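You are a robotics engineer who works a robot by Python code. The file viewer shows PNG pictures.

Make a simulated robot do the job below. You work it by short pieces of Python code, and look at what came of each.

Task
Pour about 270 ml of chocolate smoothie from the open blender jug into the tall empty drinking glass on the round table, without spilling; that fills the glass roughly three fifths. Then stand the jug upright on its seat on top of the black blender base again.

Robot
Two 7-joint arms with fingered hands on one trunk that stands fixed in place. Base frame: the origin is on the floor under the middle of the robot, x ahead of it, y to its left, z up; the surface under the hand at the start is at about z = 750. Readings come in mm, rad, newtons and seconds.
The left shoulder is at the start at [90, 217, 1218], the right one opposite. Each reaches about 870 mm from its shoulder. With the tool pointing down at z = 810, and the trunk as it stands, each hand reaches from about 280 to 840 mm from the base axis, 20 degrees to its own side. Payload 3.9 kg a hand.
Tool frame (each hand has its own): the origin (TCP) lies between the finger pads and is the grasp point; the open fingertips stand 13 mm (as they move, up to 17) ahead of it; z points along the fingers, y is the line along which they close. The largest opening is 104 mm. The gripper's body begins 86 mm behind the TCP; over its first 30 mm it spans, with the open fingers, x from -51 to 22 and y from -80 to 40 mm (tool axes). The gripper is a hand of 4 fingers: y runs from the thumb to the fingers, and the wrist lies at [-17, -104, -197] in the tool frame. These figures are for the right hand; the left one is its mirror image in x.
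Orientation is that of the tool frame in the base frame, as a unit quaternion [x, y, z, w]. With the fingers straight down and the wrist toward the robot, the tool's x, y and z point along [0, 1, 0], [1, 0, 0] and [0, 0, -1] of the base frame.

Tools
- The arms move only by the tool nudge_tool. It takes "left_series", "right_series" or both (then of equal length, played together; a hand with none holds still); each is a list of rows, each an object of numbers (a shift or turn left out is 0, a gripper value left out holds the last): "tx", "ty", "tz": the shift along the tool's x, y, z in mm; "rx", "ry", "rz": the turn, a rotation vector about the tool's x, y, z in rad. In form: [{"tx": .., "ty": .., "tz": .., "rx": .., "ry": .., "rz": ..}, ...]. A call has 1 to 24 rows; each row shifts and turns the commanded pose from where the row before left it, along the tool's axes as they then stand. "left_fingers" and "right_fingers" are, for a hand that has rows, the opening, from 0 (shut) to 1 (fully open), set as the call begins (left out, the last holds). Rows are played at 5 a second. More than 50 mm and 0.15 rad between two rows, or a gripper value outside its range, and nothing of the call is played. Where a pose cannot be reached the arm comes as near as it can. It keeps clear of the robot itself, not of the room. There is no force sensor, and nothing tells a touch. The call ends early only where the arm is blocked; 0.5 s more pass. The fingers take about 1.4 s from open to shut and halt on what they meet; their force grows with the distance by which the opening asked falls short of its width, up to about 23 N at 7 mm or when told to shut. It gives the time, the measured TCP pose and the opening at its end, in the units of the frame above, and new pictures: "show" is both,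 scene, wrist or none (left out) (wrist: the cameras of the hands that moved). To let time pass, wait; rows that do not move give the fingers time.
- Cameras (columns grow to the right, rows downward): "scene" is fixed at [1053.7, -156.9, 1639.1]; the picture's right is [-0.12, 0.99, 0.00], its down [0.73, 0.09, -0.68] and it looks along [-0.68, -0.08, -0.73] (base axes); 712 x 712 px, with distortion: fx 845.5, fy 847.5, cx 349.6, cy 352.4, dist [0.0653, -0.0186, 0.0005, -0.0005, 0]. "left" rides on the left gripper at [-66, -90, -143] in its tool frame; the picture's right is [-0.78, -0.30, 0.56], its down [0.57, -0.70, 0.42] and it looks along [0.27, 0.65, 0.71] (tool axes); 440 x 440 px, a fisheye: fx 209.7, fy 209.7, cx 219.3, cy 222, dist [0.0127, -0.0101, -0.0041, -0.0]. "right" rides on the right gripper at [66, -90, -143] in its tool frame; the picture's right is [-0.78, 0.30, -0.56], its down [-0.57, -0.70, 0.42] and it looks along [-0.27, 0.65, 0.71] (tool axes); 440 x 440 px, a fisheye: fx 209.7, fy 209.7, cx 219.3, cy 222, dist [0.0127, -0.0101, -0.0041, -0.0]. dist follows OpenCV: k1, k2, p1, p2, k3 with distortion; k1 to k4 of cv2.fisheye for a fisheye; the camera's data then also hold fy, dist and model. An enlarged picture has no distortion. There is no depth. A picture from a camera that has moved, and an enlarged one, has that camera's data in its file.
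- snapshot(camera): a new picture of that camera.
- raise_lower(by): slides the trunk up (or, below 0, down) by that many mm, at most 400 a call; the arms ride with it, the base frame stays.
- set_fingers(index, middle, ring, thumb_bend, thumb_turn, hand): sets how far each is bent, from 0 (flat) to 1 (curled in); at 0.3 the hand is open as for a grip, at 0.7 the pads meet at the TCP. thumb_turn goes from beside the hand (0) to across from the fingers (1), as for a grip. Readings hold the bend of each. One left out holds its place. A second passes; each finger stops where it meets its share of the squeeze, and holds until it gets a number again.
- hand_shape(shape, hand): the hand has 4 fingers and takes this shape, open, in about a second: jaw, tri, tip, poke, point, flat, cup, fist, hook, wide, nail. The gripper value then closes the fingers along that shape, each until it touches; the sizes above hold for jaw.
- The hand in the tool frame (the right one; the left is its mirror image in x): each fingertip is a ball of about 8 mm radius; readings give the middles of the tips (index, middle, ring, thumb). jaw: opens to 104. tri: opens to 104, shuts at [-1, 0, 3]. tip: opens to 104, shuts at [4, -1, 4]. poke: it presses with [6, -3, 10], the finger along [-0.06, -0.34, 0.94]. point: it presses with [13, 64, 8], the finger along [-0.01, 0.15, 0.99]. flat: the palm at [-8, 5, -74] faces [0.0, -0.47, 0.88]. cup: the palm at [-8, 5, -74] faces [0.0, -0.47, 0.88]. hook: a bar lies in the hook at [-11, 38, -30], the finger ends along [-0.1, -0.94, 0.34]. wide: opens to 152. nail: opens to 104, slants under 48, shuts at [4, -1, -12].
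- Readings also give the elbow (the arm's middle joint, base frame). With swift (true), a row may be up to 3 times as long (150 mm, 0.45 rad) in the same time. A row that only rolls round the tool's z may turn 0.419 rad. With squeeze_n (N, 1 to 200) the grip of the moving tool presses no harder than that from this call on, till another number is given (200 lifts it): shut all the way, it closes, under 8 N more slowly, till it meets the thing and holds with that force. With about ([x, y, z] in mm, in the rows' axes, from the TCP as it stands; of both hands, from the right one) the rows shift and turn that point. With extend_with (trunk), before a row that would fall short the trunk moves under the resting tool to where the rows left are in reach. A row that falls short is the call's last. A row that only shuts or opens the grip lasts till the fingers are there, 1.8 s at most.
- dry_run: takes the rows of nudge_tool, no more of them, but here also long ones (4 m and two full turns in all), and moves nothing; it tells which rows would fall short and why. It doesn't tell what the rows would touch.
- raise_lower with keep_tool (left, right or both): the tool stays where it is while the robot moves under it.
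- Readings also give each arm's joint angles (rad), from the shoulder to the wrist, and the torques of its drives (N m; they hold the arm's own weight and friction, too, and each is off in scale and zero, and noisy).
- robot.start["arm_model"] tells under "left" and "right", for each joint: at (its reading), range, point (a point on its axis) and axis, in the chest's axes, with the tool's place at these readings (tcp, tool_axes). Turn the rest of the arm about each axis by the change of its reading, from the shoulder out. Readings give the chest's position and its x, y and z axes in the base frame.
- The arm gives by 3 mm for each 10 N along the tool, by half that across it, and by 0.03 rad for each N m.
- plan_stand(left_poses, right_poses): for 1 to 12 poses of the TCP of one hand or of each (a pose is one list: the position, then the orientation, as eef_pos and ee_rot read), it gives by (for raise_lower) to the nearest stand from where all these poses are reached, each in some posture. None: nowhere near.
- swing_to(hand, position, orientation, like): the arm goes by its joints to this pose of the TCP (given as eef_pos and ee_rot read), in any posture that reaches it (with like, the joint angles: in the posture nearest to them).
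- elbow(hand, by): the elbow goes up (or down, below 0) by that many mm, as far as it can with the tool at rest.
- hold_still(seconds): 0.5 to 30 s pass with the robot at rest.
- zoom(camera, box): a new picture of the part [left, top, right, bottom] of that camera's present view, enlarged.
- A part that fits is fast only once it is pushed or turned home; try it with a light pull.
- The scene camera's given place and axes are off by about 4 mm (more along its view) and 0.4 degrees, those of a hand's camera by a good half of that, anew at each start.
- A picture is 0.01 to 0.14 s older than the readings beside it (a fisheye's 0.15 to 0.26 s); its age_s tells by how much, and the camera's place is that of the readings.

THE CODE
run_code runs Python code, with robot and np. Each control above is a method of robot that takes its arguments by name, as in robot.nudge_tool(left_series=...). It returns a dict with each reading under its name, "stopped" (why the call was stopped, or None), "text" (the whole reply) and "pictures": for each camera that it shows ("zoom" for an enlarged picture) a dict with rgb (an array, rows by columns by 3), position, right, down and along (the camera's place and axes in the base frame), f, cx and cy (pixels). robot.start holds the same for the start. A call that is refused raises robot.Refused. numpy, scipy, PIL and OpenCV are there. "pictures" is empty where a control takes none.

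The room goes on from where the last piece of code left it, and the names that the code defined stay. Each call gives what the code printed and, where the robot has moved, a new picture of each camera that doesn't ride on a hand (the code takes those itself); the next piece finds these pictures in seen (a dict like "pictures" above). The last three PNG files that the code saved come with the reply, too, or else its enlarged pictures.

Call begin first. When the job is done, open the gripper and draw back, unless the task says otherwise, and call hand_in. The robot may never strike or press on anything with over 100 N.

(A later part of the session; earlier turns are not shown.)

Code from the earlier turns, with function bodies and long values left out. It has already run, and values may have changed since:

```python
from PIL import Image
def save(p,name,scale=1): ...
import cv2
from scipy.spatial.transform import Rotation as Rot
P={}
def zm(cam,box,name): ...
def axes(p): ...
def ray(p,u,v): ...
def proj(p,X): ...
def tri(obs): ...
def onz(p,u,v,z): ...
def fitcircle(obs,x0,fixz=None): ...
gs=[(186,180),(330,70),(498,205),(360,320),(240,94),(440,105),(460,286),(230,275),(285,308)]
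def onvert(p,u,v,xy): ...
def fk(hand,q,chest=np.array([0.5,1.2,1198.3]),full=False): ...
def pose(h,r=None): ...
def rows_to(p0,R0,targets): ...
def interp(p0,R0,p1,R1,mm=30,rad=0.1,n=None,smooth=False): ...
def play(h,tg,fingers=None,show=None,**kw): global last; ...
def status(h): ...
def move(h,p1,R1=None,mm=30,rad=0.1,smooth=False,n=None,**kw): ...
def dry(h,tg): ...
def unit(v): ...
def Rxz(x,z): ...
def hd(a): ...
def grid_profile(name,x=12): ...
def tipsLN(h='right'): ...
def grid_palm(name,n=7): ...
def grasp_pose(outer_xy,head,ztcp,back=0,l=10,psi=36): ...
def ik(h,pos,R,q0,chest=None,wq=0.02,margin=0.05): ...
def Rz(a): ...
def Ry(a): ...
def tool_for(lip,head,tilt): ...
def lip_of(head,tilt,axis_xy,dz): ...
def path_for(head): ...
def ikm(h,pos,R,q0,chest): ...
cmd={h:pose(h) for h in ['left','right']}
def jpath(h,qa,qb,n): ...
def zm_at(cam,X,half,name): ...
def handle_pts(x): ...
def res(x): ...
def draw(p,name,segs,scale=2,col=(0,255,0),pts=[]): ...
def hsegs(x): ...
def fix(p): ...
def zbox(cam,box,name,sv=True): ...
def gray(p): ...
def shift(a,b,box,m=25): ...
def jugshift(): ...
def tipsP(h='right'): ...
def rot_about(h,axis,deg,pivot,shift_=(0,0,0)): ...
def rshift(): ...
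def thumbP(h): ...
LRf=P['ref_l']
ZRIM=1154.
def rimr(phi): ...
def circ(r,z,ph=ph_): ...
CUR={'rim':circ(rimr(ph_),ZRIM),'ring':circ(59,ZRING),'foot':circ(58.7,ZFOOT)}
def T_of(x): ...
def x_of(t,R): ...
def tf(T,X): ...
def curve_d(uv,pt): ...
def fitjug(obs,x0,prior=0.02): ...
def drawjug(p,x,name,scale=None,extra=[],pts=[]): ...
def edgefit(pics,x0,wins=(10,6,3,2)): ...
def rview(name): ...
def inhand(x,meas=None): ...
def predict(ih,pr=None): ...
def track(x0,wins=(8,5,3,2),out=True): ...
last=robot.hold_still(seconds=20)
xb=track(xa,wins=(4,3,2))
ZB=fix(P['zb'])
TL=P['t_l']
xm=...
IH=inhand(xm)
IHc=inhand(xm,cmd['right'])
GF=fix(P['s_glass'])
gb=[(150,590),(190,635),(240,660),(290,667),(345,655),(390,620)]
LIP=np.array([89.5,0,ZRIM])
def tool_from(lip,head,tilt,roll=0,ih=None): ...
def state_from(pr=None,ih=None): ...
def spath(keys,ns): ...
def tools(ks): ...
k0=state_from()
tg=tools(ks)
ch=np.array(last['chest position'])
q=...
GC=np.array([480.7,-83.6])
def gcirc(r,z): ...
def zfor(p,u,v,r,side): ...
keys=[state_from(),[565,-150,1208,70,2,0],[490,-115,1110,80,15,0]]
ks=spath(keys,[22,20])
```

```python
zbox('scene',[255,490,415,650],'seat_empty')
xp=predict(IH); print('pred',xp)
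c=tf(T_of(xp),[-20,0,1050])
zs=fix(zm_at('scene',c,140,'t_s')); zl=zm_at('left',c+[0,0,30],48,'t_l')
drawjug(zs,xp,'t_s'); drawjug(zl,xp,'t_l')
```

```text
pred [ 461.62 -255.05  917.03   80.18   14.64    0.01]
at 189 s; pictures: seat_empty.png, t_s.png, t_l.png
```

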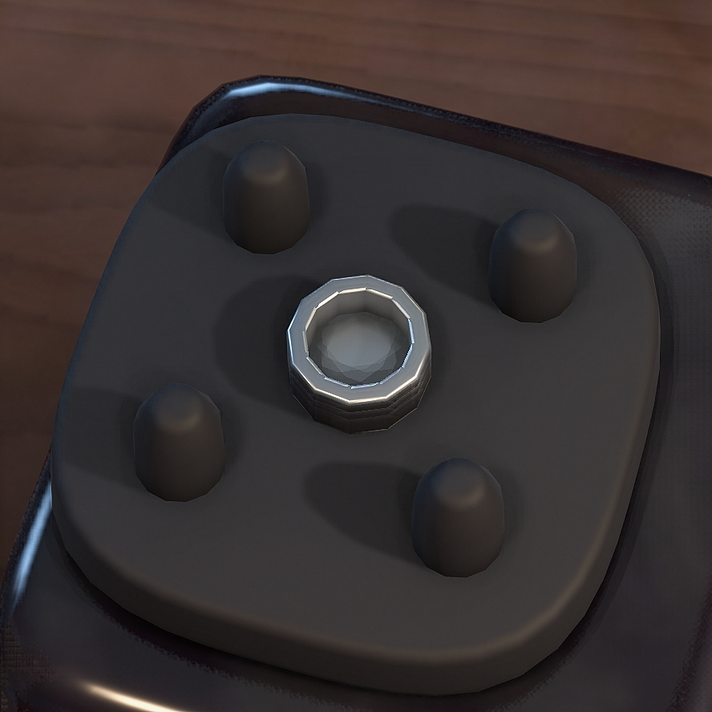

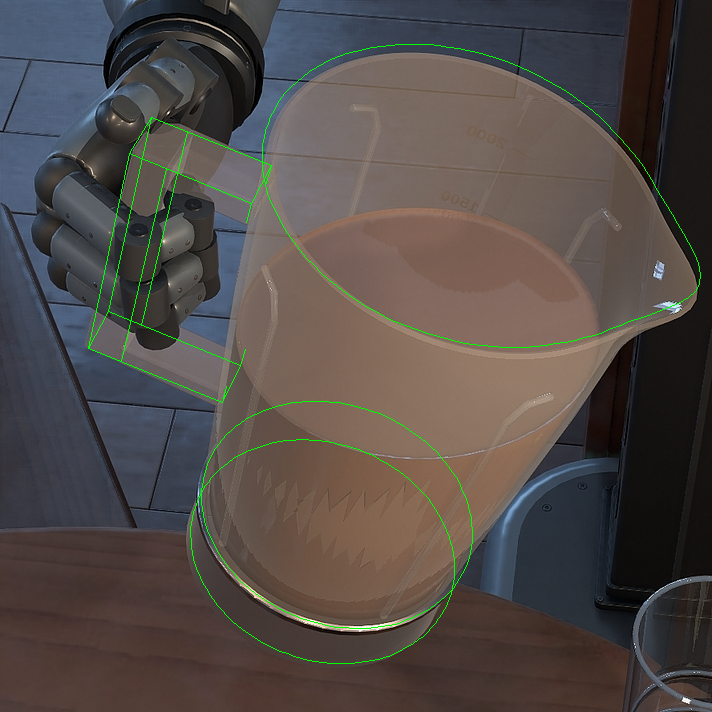

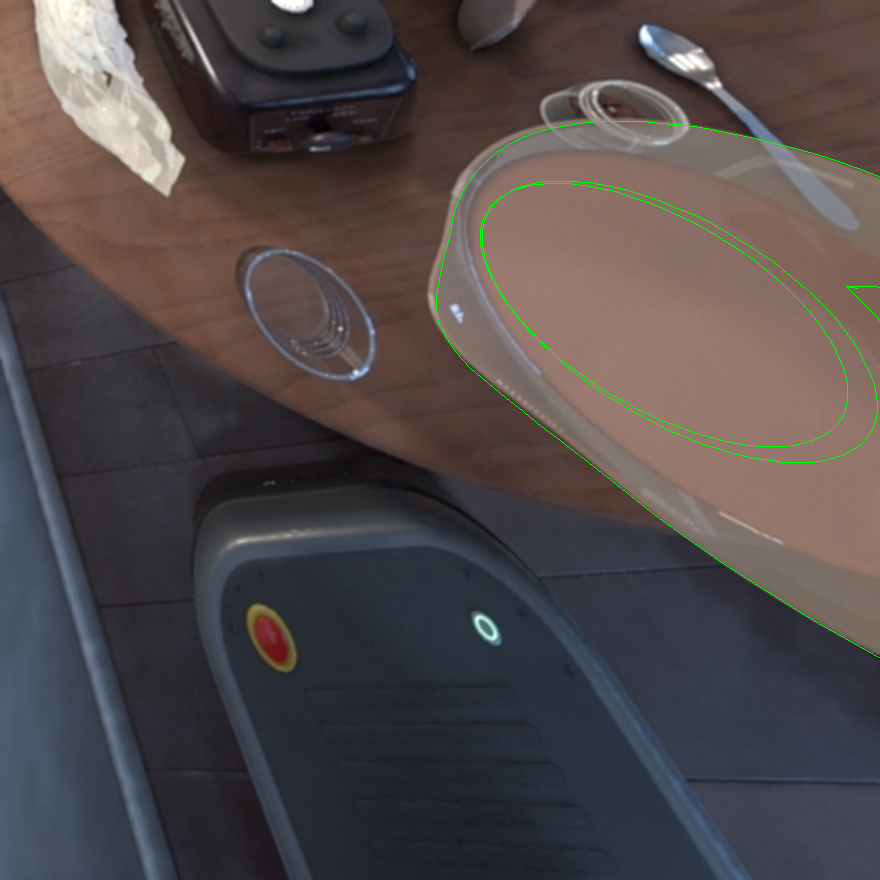

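```python
keys=[state_from(),[479,-95,985,80,29,0]]
play('right',tools(spath(keys,[24]))); last=robot.hold_still(seconds=1); status('right'); print(tipsP())
xp=predict(IH); print('pred',xp,'lip',tf(T_of(xp),LIP))
c=tf(T_of(xp),[0,0,1050])
zs=fix(zm_at('scene',c,140,'t_s')); zl=zm_at('left',tf(T_of(xp),[50,0,1154]),36,'t_l')
drawjug(zs,xp,'t_s'); drawjug(zl,xp,'t_l',extra=[gcirc(35.6,903)])
P['r_full']=robot.snapshot(camera='right')['pictures']['right']; save(P['r_full'],'rf.png',2)
```

```text
right t 195.4 pos [ 491.  -252.  1013.2] err [-0.07  1.71 -0.91] roterr deg [ 0.42 -0.22 -0.12] 
  q [-0.312, 1.033, -0.524, 2.117, 1.899, 0.644, 0.195] elbow [17.4, -462.4, 1210.7] 
  tau [13.77, 4.54, 10.07, 19.29, -1.86, 2.45, 1.93] 
  bend [0.97, 1.0, 1.0, 0.82, 0.22] w 53.3 chest [2.7, -1.7, 1369.5]
[[7.9, 11.4, 29.7], [-11.1, 10.8, 26.8], [-30.8, 3.6, 23.5]]
pred [ 444.25 -274.66  833.48   79.85   28.48   -0.18] lip [476.49 -90.53 990.32]
at 195 s; pictures: scene, t_s.png, t_l.png, rf.png
```

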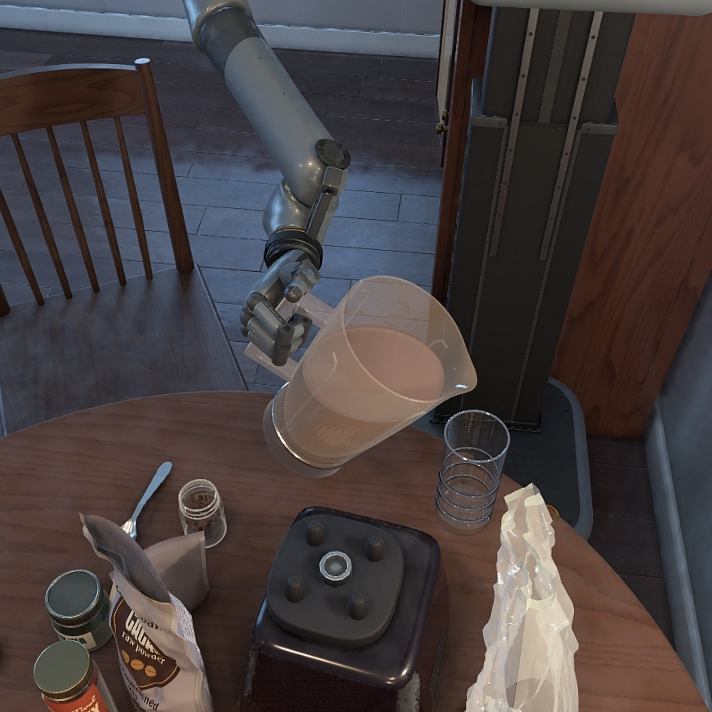

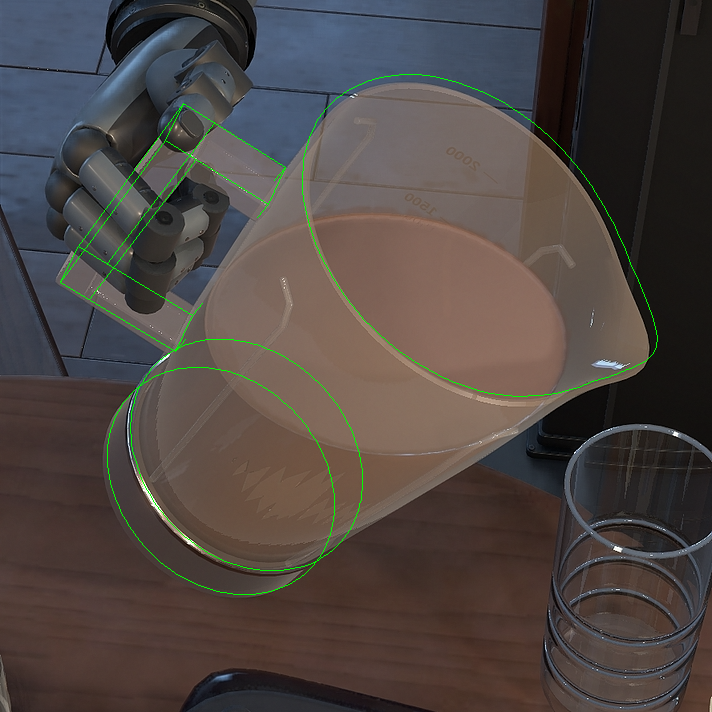

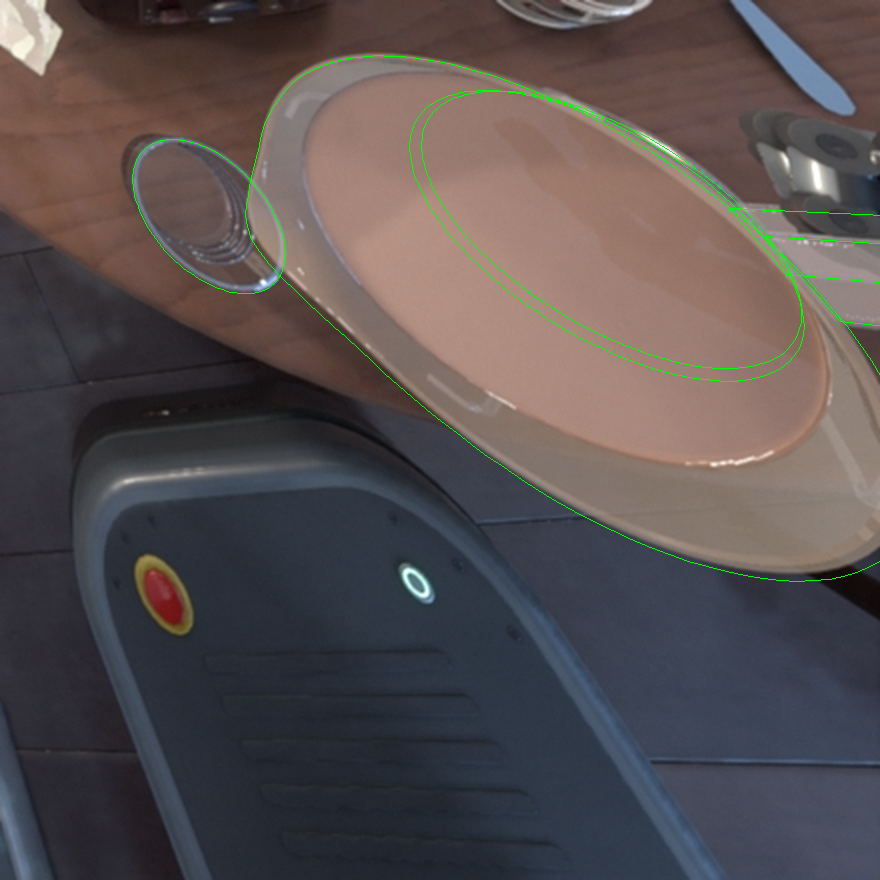

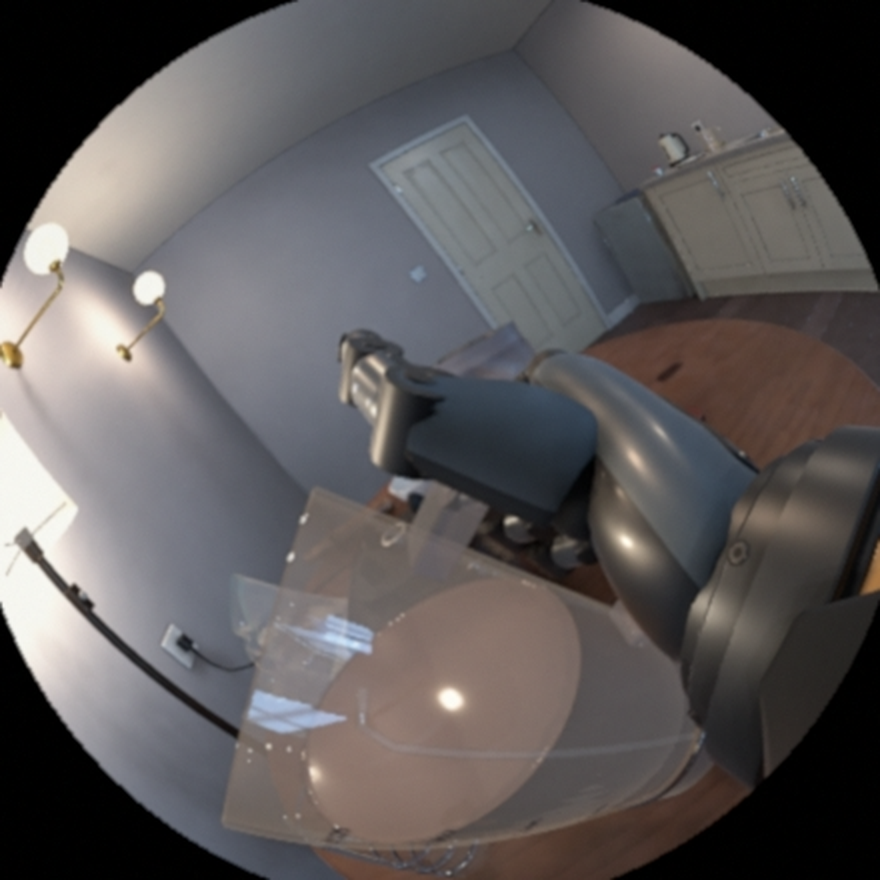

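```python
TS=fix(P['t_s']);TL=P['t_l']
xm=fitjug([(TS,'rim',[(302,190),(315,125),(350,92),(400,83),(480,103),(560,170),(615,265),(645,335),(648,360),(635,375),(600,383),(530,405),(440,388),(360,318),(318,245)]),(TS,'ring',[(127,420),(145,487),(190,545),(250,573),(300,566)]),(TS,'foot',[(104,460),(130,535),(190,585),(250,597)]),(TS,'B0',(57,284)),
 (TL,'rim',[(123.5,107),(130,72),(150,34),(190,27),(280,53),(400,287),(300,260),(200,190),(140,137)])],xp)
print('lip',tf(T_of(xm),LIP)); drawjug(TS,xm,'o1')
def rin(z): return 56.5+(z-955)*(70.5-56.5)/(1154-955)
def wallhit(p,u,v,T,side):
    o,d=ray(p,u,v); oj=T[1].T@(o-T[0]); dj=T[1].T@d
    ts=np.linspace(300,1200,9000); X=oj+ts[:,None]*dj; f=np.hypot(X[:,0],X[:,1])-rin(X[:,2]); i=np.where(f<0)[0]
    if len(i)==0: return None
    return o+d*ts[i[-1] if side>0 else i[0]]
T=T_of(xm)
print('liquid far',[wallhit(TS,u,v,T,1)[2].round(1) for u,v in [(300,223),(380,213),(470,230),(530,275)]],'near',[wallhit(TS,u,v,T,-1)[2].round(1) for u,v in [(240,388),(330,441),(410,455),(490,444)]])
# volume model
gx,gy,gz=np.meshgrid(np.arange(-75,92,1.5),np.arange(-75,76,1.5),np.arange(965.5,1154,1.5),indexing='ij')
rr=np.hypot(gx,gy); pp_=np.degrees(np.arctan2(gy,gx))
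inside=rr<rin(gz)+(rimr(pp_)-73)*np.clip((gz-1114)/40,0,1)
VX=np.stack([gx[inside],gy[inside],gz[inside]],1)
def vol_below(tilt,head=0):
    n=Ry(tilt)[2]; return ((VX@n)<np.array([87.5,0,1154])@n+head).sum()*1.5**3/1000
print([(t,round(vol_below(t))) for t in range(34,54,2)], 'upright 1081',(VX[:,2]<1081).sum()*1.5**3/1000)
```

```text
jug [ 442.09 -277.7   828.88   79.3    29.03   -0.1 ] rms 2.76
lip [476.68 -92.49 983.93]
Traceback (most recent call last):
  File "code45", line 13, in <module>
    print('liquid far',[wallhit(TS,u,v,T,1)[2].round(1) for u,v in [(300,223),(380,213),(470,230),(530,275)]],'near',[wallhit(TS,u,v,T,-1)[2].round(1) for u,v in [(240,388),(330,441),(410,455),(490,444)]])
                                                                                                                      ~~~~~~~~~~~~~~~~~~~~^^^
TypeError: 'NoneType' object is not subscriptable
at 195 s; pictures: o1.png
```

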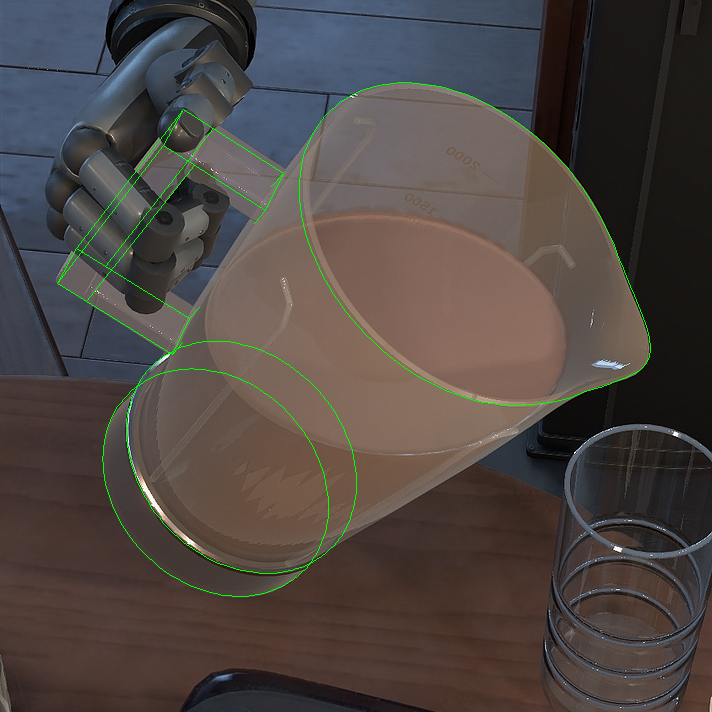

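```python
IH=inhand(xm); IHc=inhand(xm,cmd['right'])
def wz(u,v,s):
    X=wallhit(TS,u,v,T,s); return None if X is None else round(X[2],1)
print('liquid far',[wz(u,v,1) for u,v in [(300,223),(380,213),(470,230),(530,275)]],'near',[wz(u,v,-1) for u,v in [(240,388),(330,441),(410,455),(490,444)]])
gx,gy,gz=np.meshgrid(np.arange(-75,92,1.5),np.arange(-75,76,1.5),np.arange(965.5,1154,1.5),indexing='ij')
rr=np.hypot(gx,gy); pp_=np.degrees(np.arctan2(gy,gx))
inside=rr<rin(gz)+(rimr(pp_)-73)*np.clip((gz-1114)/40,0,1)
VX=np.stack([gx[inside],gy[inside],gz[inside]],1)
def vol_below(tilt,head=0):
    n=Ry(tilt)[2]; return ((VX@n)<np.array([87.5,0,1154])@n+head).sum()*1.5**3/1000
print([(t,round(vol_below(t))) for t in range(34,54,2)], 'upright 1081',(VX[:,2]<1081).sum()*1.5**3/1000)
print([(h,round(vol_below(29,h))) for h in [-15,-20,-25,-30]])
```

```text
liquid far [np.float64(964.0), np.float64(964.8), np.float64(966.3), np.float64(964.0)] near [np.float64(966.2), np.float64(964.6), np.float64(960.2), None]
[(34, 1587), (36, 1527), (38, 1463), (40, 1397), (42, 1328), (44, 1255), (46, 1179), (48, 1097), (50, 1012), (52, 920)] upright 1081 1363.611375
[(-15, 1484), (-20, 1405), (-25, 1328), (-30, 1253)]
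at 195 s; pictures: none, as the robot has not moved
```

```python
print(state_from())
keys=[state_from(),[479.5,-91.5,939,79.3,36.5,0]]
play('right',tools(spath(keys,[22]))); last=robot.hold_still(seconds=1.5); status('right'); print(tipsP())
xp=predict(IH); print('pred',xp,'lip',tf(T_of(xp),LIP),'foot min',tf(T_of(xp),CUR['foot'])[:,2].min())
GBOX=[400,370,570,540]
zs=fix(zbox('scene',GBOX,'p_s')); zl=zm_at('left',[482,-100,920],20,'p_l')
drawjug(zs,xp,'p_s',extra=[gcirc(33,844)]); drawjug(zl,xp,'p_l',extra=[gcirc(35.6,903)])
```

```text
[476.68 -92.49 983.93  79.3   29.03  -0.1 ]
right t 202.1 pos [ 494.1 -246.7  987.4] err [-0.67  0.89 -1.7 ] roterr deg [ 0.07 -0.08 -0.23] 
  q [-0.267, 1.004, -0.565, 2.073, 1.95, 0.651, 0.016] elbow [24.9, -458.8, 1205.1] 
  tau [14.45, 4.34, 9.71, 19.16, -1.96, 2.13, 1.62] 
  bend [0.97, 1.0, 1.0, 0.82, 0.22] w 53.3 chest [2.7, -1.7, 1369.9]
[[7.3, 12.6, 30.8], [-11.1, 10.8, 26.8], [-30.8, 3.6, 23.5]]
pred [ 439.93 -296.51  809.61   79.24   36.87    0.1 ] lip [479.14 -92.45 937.52] foot min 774.3920419909064
at 202 s; pictures: scene, p_s.png, p_l.png
```

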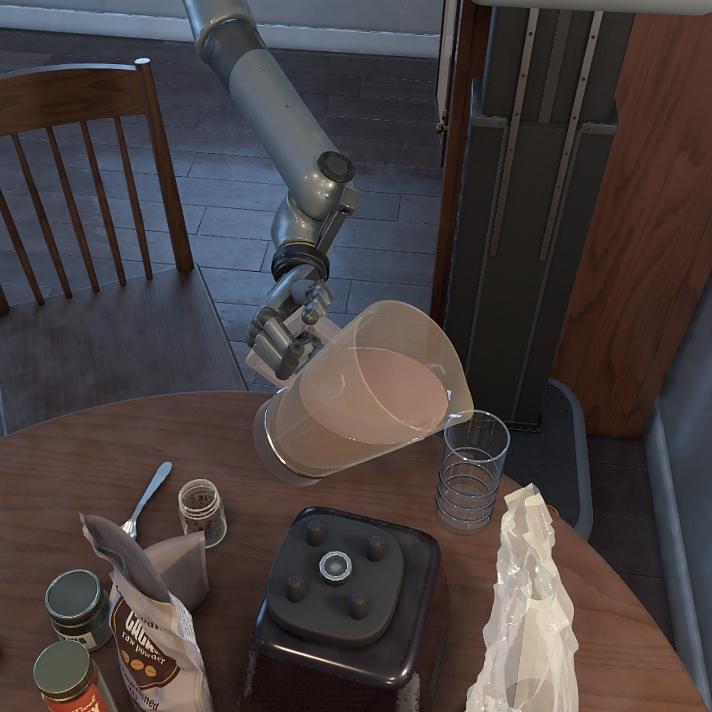

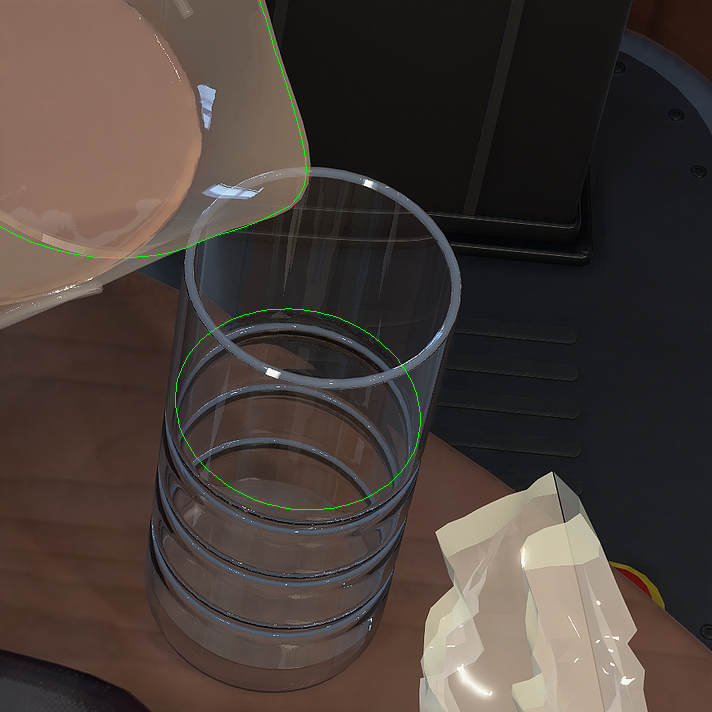

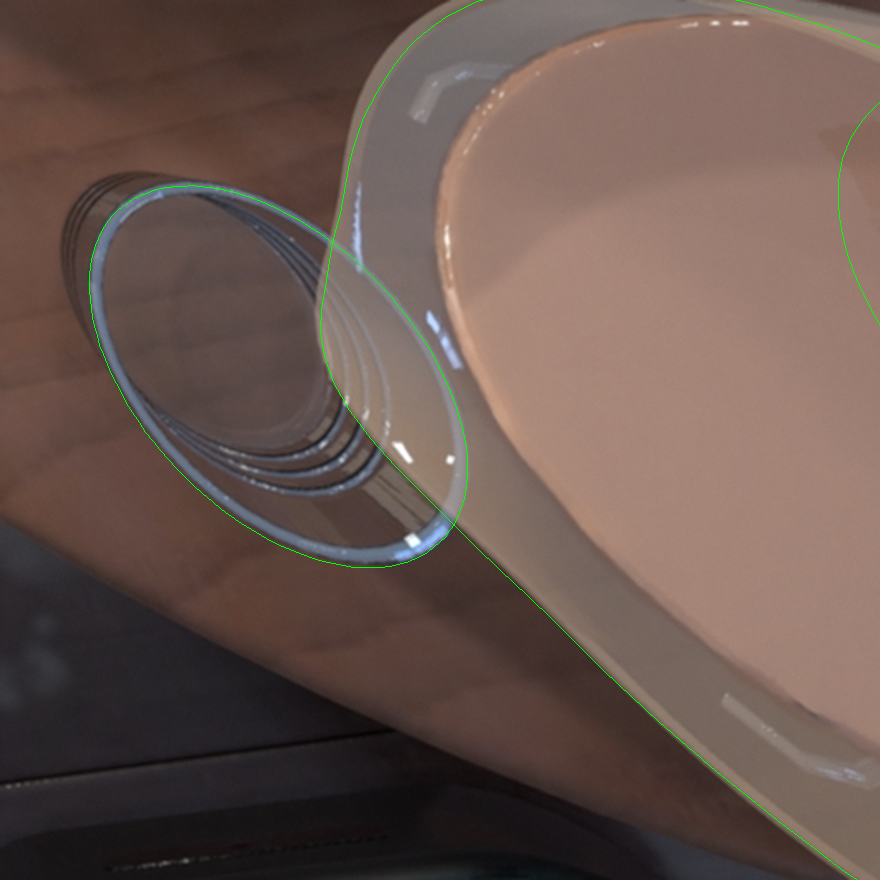

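```python
EMP=P['p_s']; EMPF=fix(EMP)
def samp(img,uv): return cv2.remap(img,uv[:,0].astype(np.float32)[None],uv[:,1].astype(np.float32)[None],cv2.INTER_LINEAR)[0]
def blur(p): return cv2.GaussianBlur(p['rgb'].astype(np.float32),(0,0),1.2)
EB=blur(EMP)
def level(p):
    D=(blur(p)-EB)[:,:,0]; zs_=np.arange(764,895,0.5); sc=[];sn=[]
    for z in zs_:
        uv=proj(EMPF,circ(32.7,z,np.arange(115,160,2.))+np.r_[GC,0]); c=proj(EMPF,[GC[0],GC[1],z])[0]; n=uv-c; n/=np.linalg.norm(n,axis=1)[:,None]
        sc.append(np.median(samp(D,uv-3*n)-samp(D,uv+3*n)))
    sc=np.array(sc); i=sc.argmax()
    fl=np.mean(samp(D,proj(EMPF,np.vstack([circ(r_,765,np.arange(0,360,20.)) for r_ in [3,8,14,20]])+np.r_[GC,0])))
    st=np.percentile(D[215:420,270:400],98)
    return zs_[i],round(float(sc[i]),1),round(float(fl),1),round(float(st),1)
def pour_state(tilt): return [480,-88,np.interp(tilt,[36.5,40,45,55],[939,931,924,921]),79.3,tilt,0]
def goto_tilt(tilt,n=4):
    a=state_from(); b=np.array(pour_state(tilt))
    play('right',tools([a+(b-a)*(i+1)/n for i in range(n)]))
def look(tag=''):
    p=zbox('scene',GBOX,'p_now',False); lv=level(p); xp=predict(IH)
    print(tag,'t',last['t'],'tilt %.2f'%xp[4],'lip',tf(T_of(xp),LIP).round(1),'level',lv,'ml',round((lv[0]-763)*3.38)); return p,lv
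log=[]
goto_tilt(38,8); p,lv=look(38); log.append(p)
tilt=38
while tilt<41.5 and lv[3]<25:
    tilt+=0.7; goto_tilt(tilt,4); p,lv=look(round(tilt,1)); log.append(p)
save(p,'p1.png'); zl=zm_at('left',[482,-100,920],20,'p_l')
```

```text
38 t 204.4 tilt 38.10 lip [478.7 -89.8 934.2] level (np.float64(845.0), 0.6, 0.0, 1.1) ml 277
38.7 t 206.5 tilt 39.21 lip [479.  -88.4 931.4] level (np.float64(826.0), 0.6, -0.7, 1.8) ml 213
39.4 t 208.5 tilt 39.71 lip [479.5 -89.1 931.5] level (np.float64(889.5), 0.4, -0.1, 2.6) ml 428
40.1 t 210.6 tilt 40.20 lip [478.7 -88.7 929.1] level (np.float64(807.0), 0.7, -0.7, 39.0) ml 149
at 211 s; pictures: scene, p1.png, p_l.png
```

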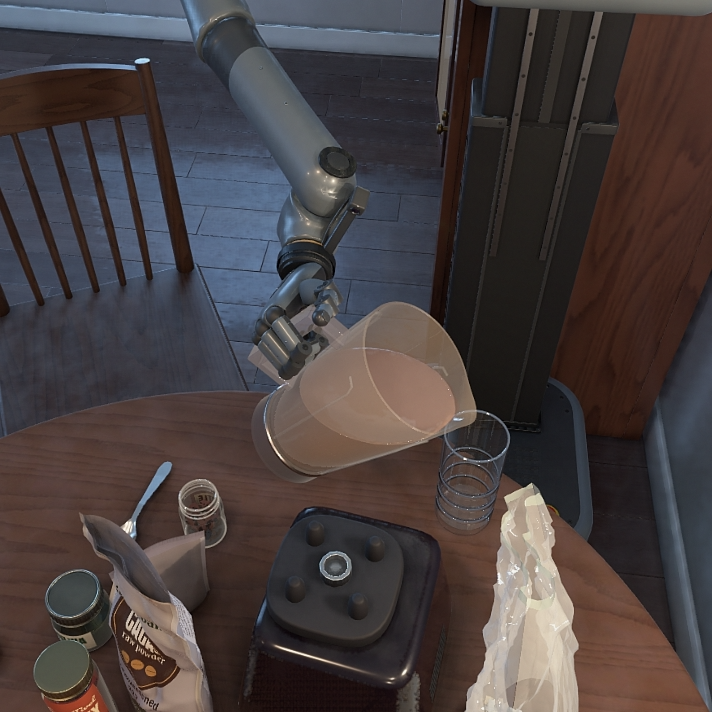

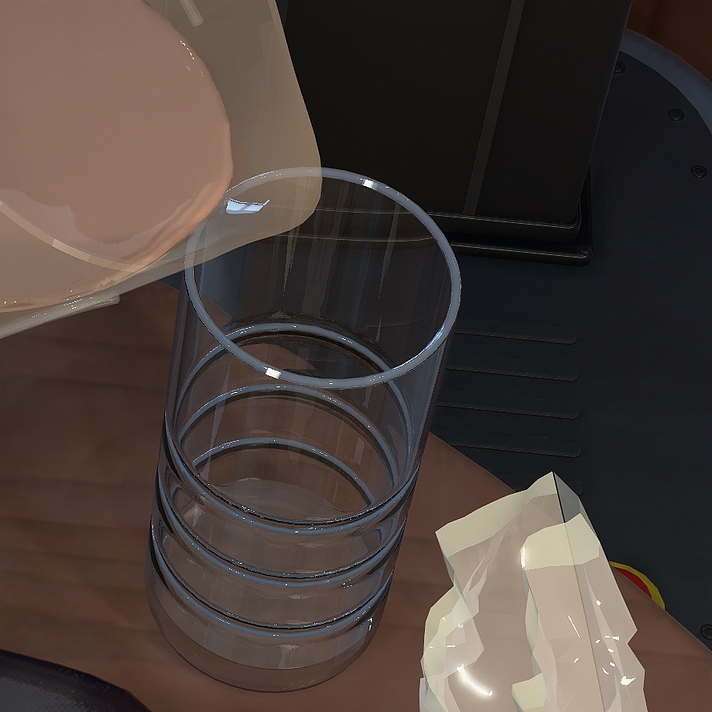

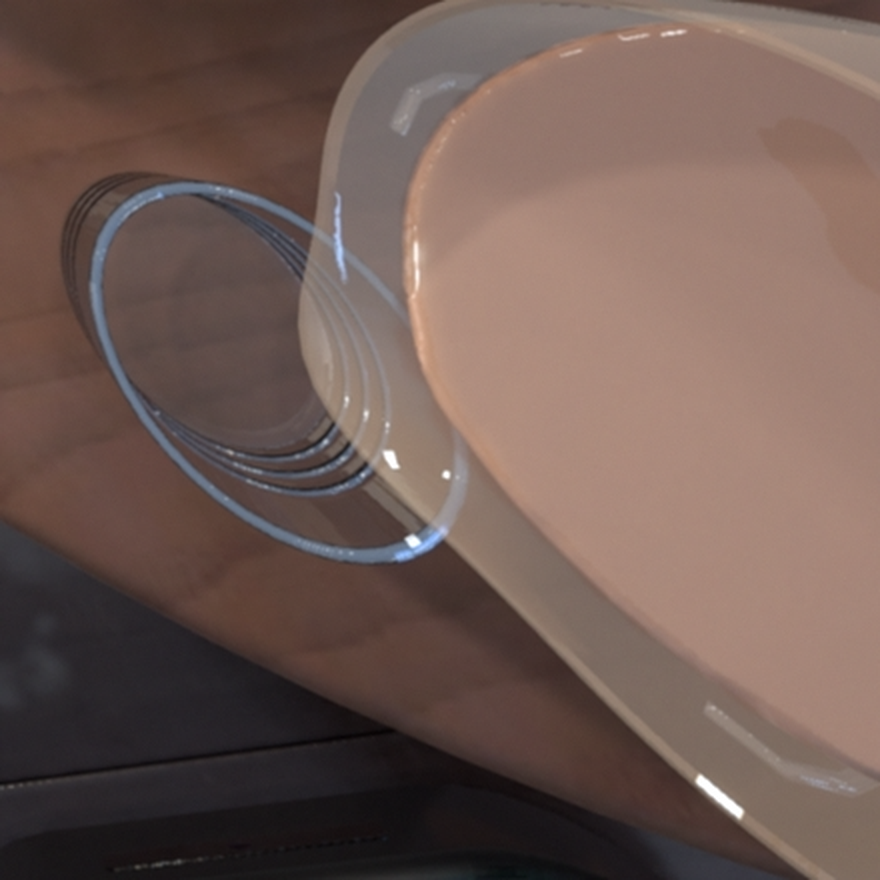

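```python
def level(p):
    D=(blur(p)-EB)[:,:,0]; zs_=np.arange(764,895,0.5); sc=[]
    for z in zs_:
        uv=proj(EMPF,circ(32.7,z,np.arange(115,160,2.))+np.r_[GC,0]); c=proj(EMPF,[GC[0],GC[1],z])[0]; n=uv-c; n/=np.linalg.norm(n,axis=1)[:,None]
        sc.append(np.median(samp(D,uv-3*n)-samp(D,uv+3*n)))
    sc=np.array(sc); i=sc.argmax()
    fl=np.mean(D[540:620,230:320])
    st=np.median(D[280:360,200:420].max(1))
    return float(zs_[i]),round(float(sc[i]),1),round(float(fl),1),round(float(st),1)
p,lv=look('now')
while tilt<42.8 and lv[3]<25 and lv[2]<10:
    tilt+=0.7; goto_tilt(tilt,4); p,lv=look(round(tilt,1)); log.append(p)
save(p,'p1.png'); zl=zm_at('left',[482,-100,920],20,'p_l')
```

```text
now t 210.6 tilt 40.20 lip [478.7 -88.7 929.1] level (808.0, 0.5, 0.1, 1.1) ml 152
40.8 t 212.4 tilt 41.17 lip [479.6 -89.2 929.4] level (843.5, 0.6, 0.1, 2.3) ml 272
41.5 t 214.3 tilt 41.66 lip [480.6 -88.3 928.5] level (781.0, 0.5, -0.4, 2.4) ml 61
42.2 t 216.3 tilt 42.45 lip [479.2 -87.2 927.2] level (782.5, 0.5, -0.7, 2.4) ml 66
42.9 t 218.4 tilt 43.17 lip [479.6 -88.2 926.8] level (768.0, 0.6, 6.4, 2.8) ml 17
at 220 s; pictures: scene, p1.png, p_l.png
```

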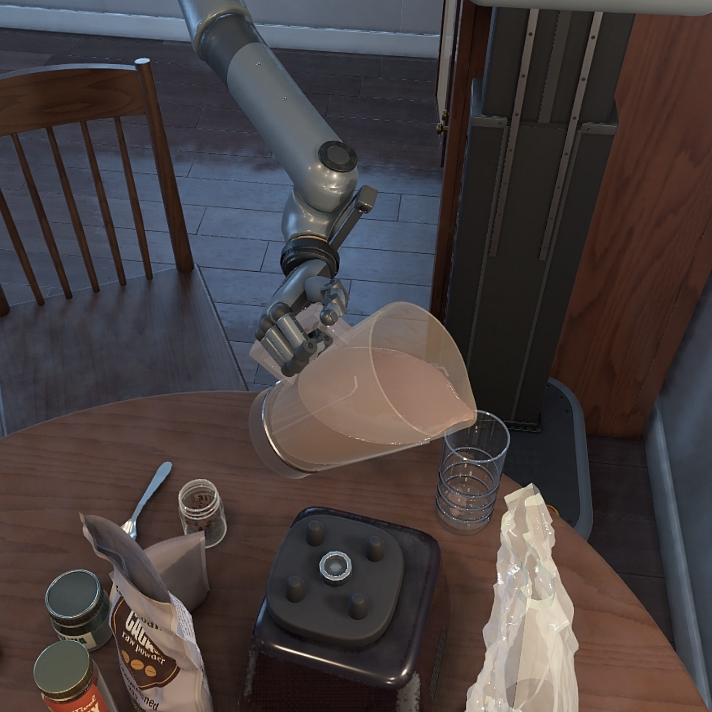

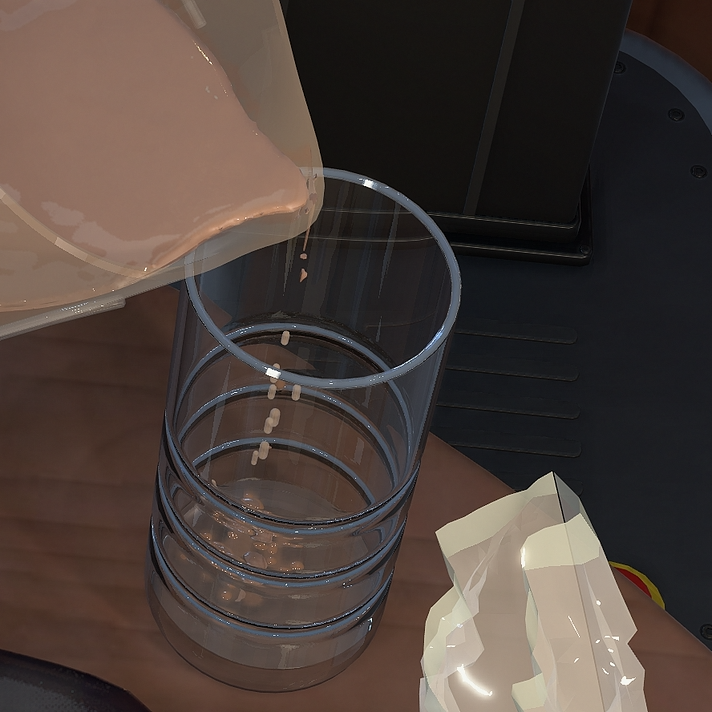

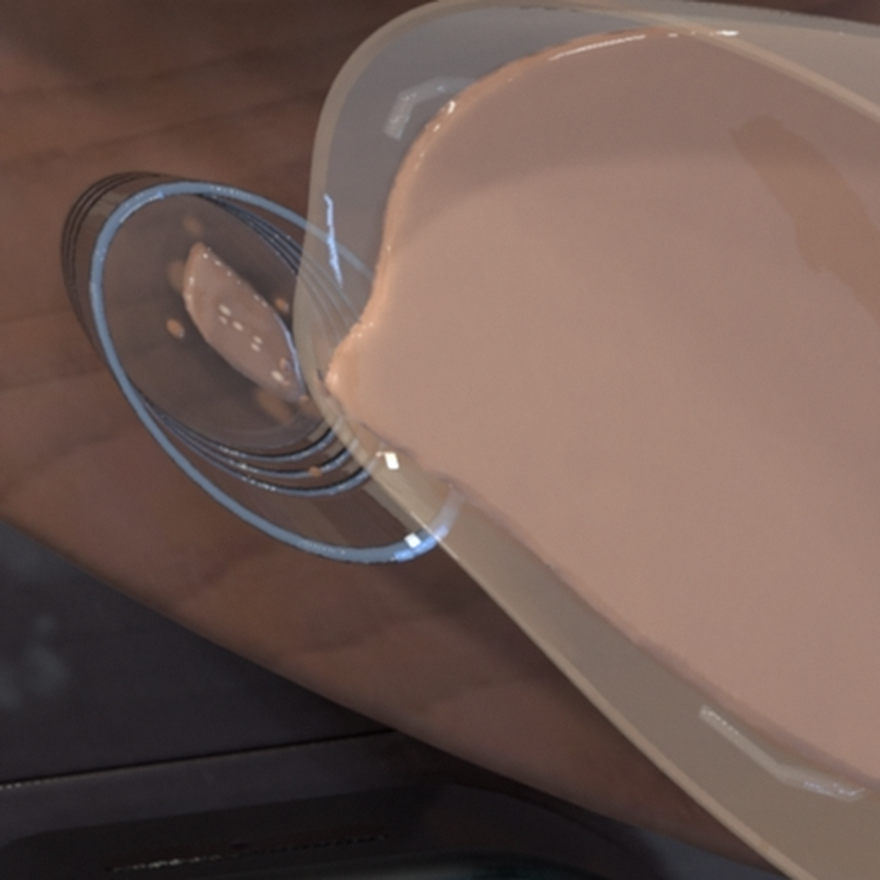

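```python
ims=[]
for i in range(4):
    tilt+=0.8; goto_tilt(tilt,4); p,lv=look(round(tilt,1)); ims.append(p['rgb'][130:712,100:500])
    if lv[1]>10 and lv[0]>815: break
Image.fromarray(np.hstack(ims)).save('seq.png')
save(p,'p1.png')
```

```text
43.7 t 224.1 tilt 43.94 lip [480.1 -89.  924.9] level (782.0, 1.7, 7.0, 2.8) ml 64
44.5 t 226.6 tilt 44.91 lip [479.8 -88.4 923. ] level (766.0, 12.6, 3.4, 96.8) ml 10
45.3 t 229.1 tilt 45.76 lip [479.3 -88.6 922.5] level (771.0, 10.5, 6.4, 102.7) ml 27
46.1 t 231.6 tilt 46.67 lip [480.3 -88.3 922.2] level (779.0, 38.1, 4.9, 120.1) ml 54
at 232 s; pictures: scene, seq.png, p1.png
```

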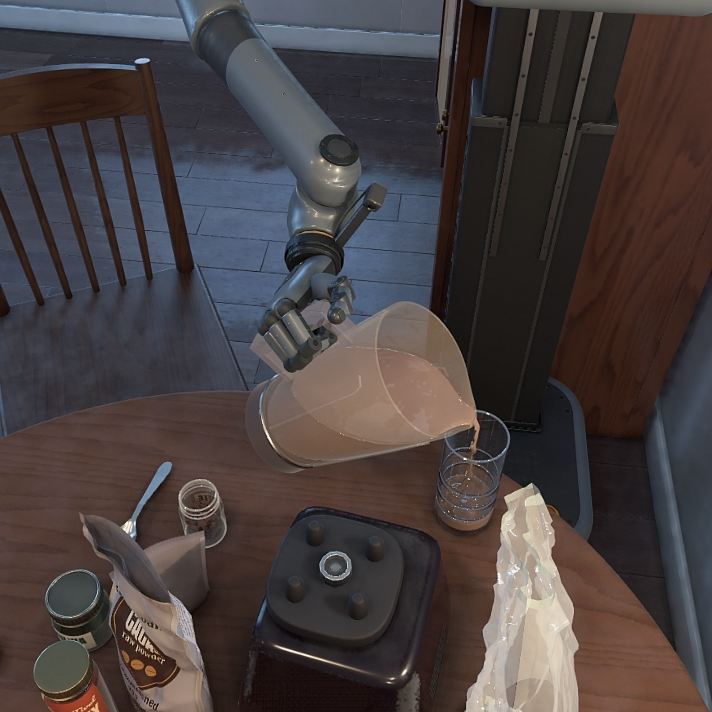

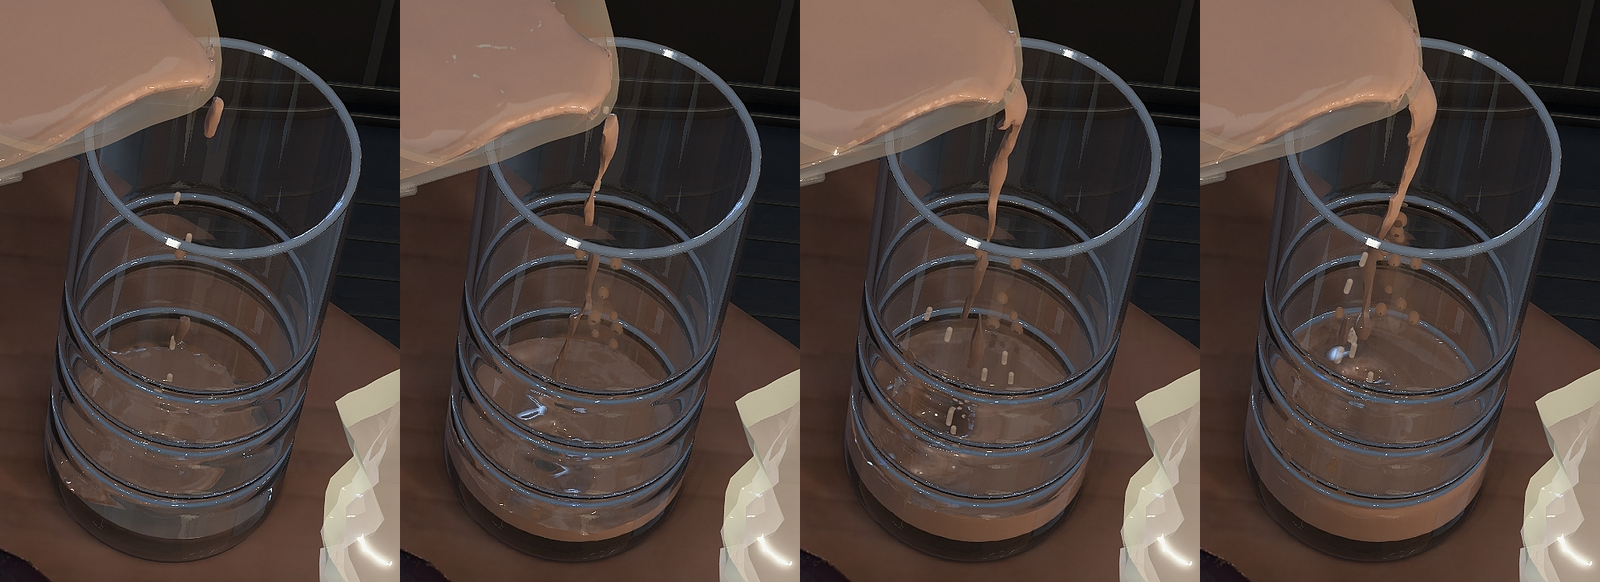

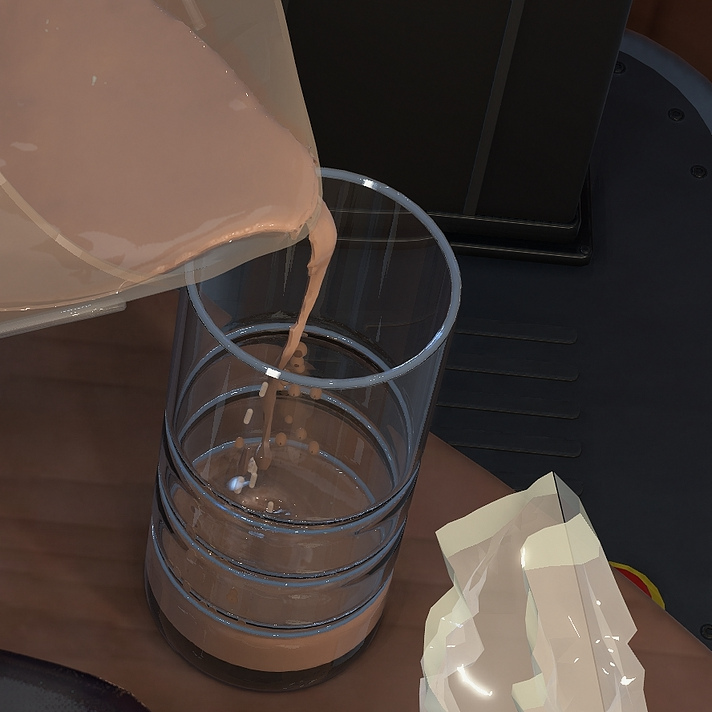

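```python
ims=[]
for i in range(4):
    tilt+=0.7; goto_tilt(tilt,4); p,lv=look(round(tilt,1)); ims.append(p['rgb'][130:712,100:500])
    if lv[1]>10 and lv[0]>808: break
Image.fromarray(np.hstack(ims)).save('seq.png')
draw(EMPF|{'rgb':p['rgb']},'p1',[gcirc(33,844),gcirc(33,lv[0])],1)
```

```text
46.8 t 236.0 tilt 47.12 lip [478.  -88.7 922.7] level (779.5, 29.2, 3.2, 89.8) ml 56
47.5 t 238.1 tilt 47.68 lip [480.2 -88.5 922. ] level (779.5, 28.8, 5.2, 94.0) ml 56
48.2 t 240.3 tilt 48.82 lip [479.2 -89.4 920.4] level (779.5, 35.3, 11.6, 117.1) ml 56
48.9 t 242.7 tilt 49.38 lip [479.6 -88.9 921.1] level (806.0, 46.0, 13.7, 108.0) ml 145
at 243 s; pictures: scene, seq.png, p1.png
```

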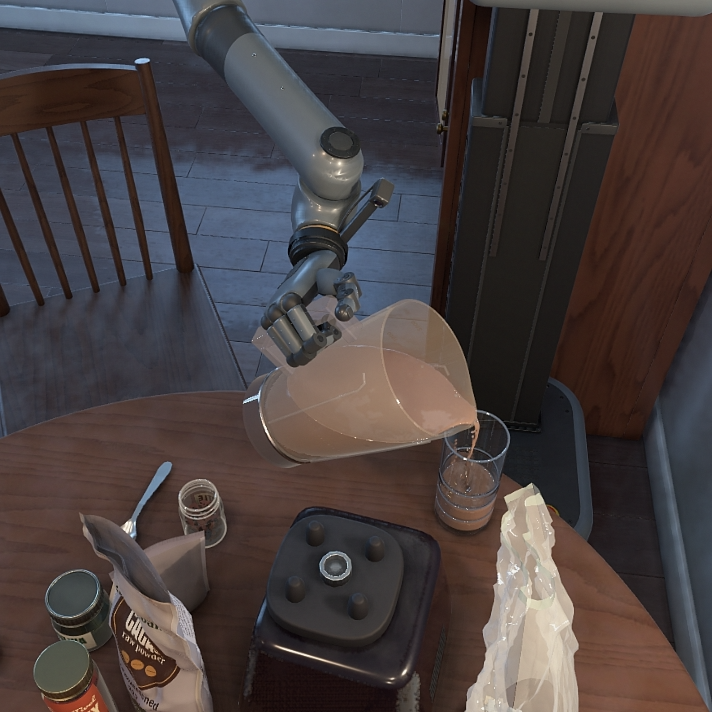

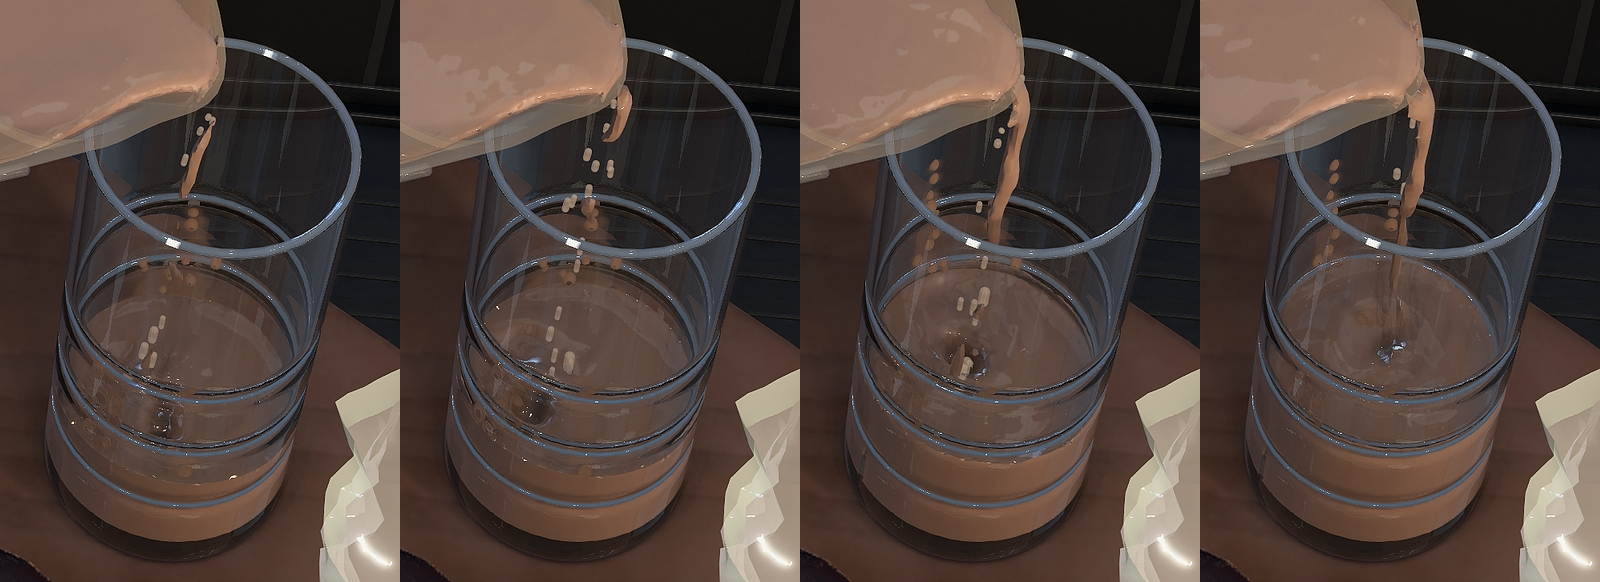

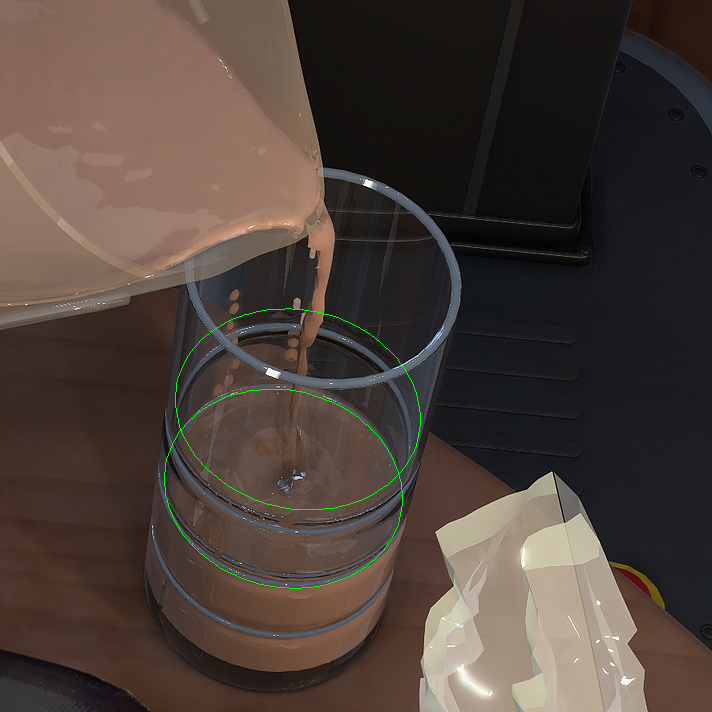

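```python
ZS_=np.arange(790,880,1.0)
ARCS=np.array([proj(EMPF,circ(32.7,z,np.arange(118,156,3.))+np.r_[GC,0]) for z in ZS_])
def level2(p):
    I=p['rgb'].astype(np.float32); C=I[:,:,0]-I[:,:,2]
    v=np.median(samp(C,ARCS.reshape(-1,2)).reshape(len(ZS_),-1),1)
    ok=np.convolve((v>12).astype(float),np.ones(3),'same')>=3
    i=np.where(ok)[0]
    return float(ZS_[i.max()]+1.5) if len(i) else 0.
print(level2(p))
ims=[]
def look2():
    p=zbox('scene',GBOX,'p_now',False); z=level2(p); print('cmd',round(tilt,1),'t',last['t'],'tilt %.2f'%predict(IH)[4],'level',z); ims.append(p['rgb'][130:712,100:500]); return p,z
for i in range(6):
    if i<4: tilt+=0.6; goto_tilt(tilt,3)
    else: last=robot.hold_still(seconds=0.8)
    p,z=look2()
    if z>=833: break
tilt_max=tilt
a=state_from(); b=np.array(pour_state(tilt-6)); b[2]=926
play('right',tools([a+(b-a)*s for s in [0.15,0.4,0.65,0.85,0.96,1.0]])); tilt-=6
last=robot.hold_still(seconds=2); p,z=look2()
Image.fromarray(np.hstack(ims[-4:])).save('seq.png')
draw(EMPF|{'rgb':p['rgb']},'p1',[gcirc(33,844)],1)
```

```text
805.5
cmd 49.5 t 247.0 tilt 49.85 level 818.5
cmd 50.1 t 248.6 tilt 50.29 level 821.5
cmd 50.7 t 250.1 tilt 50.82 level 830.5
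cmd 51.3 t 251.6 tilt 51.54 level 830.5
cmd 51.3 t 252.6 tilt 51.54 level 834.5
cmd 45.3 t 256.8 tilt 45.62 level 835.5
at 257 s; pictures: scene, seq.png, p1.png
```

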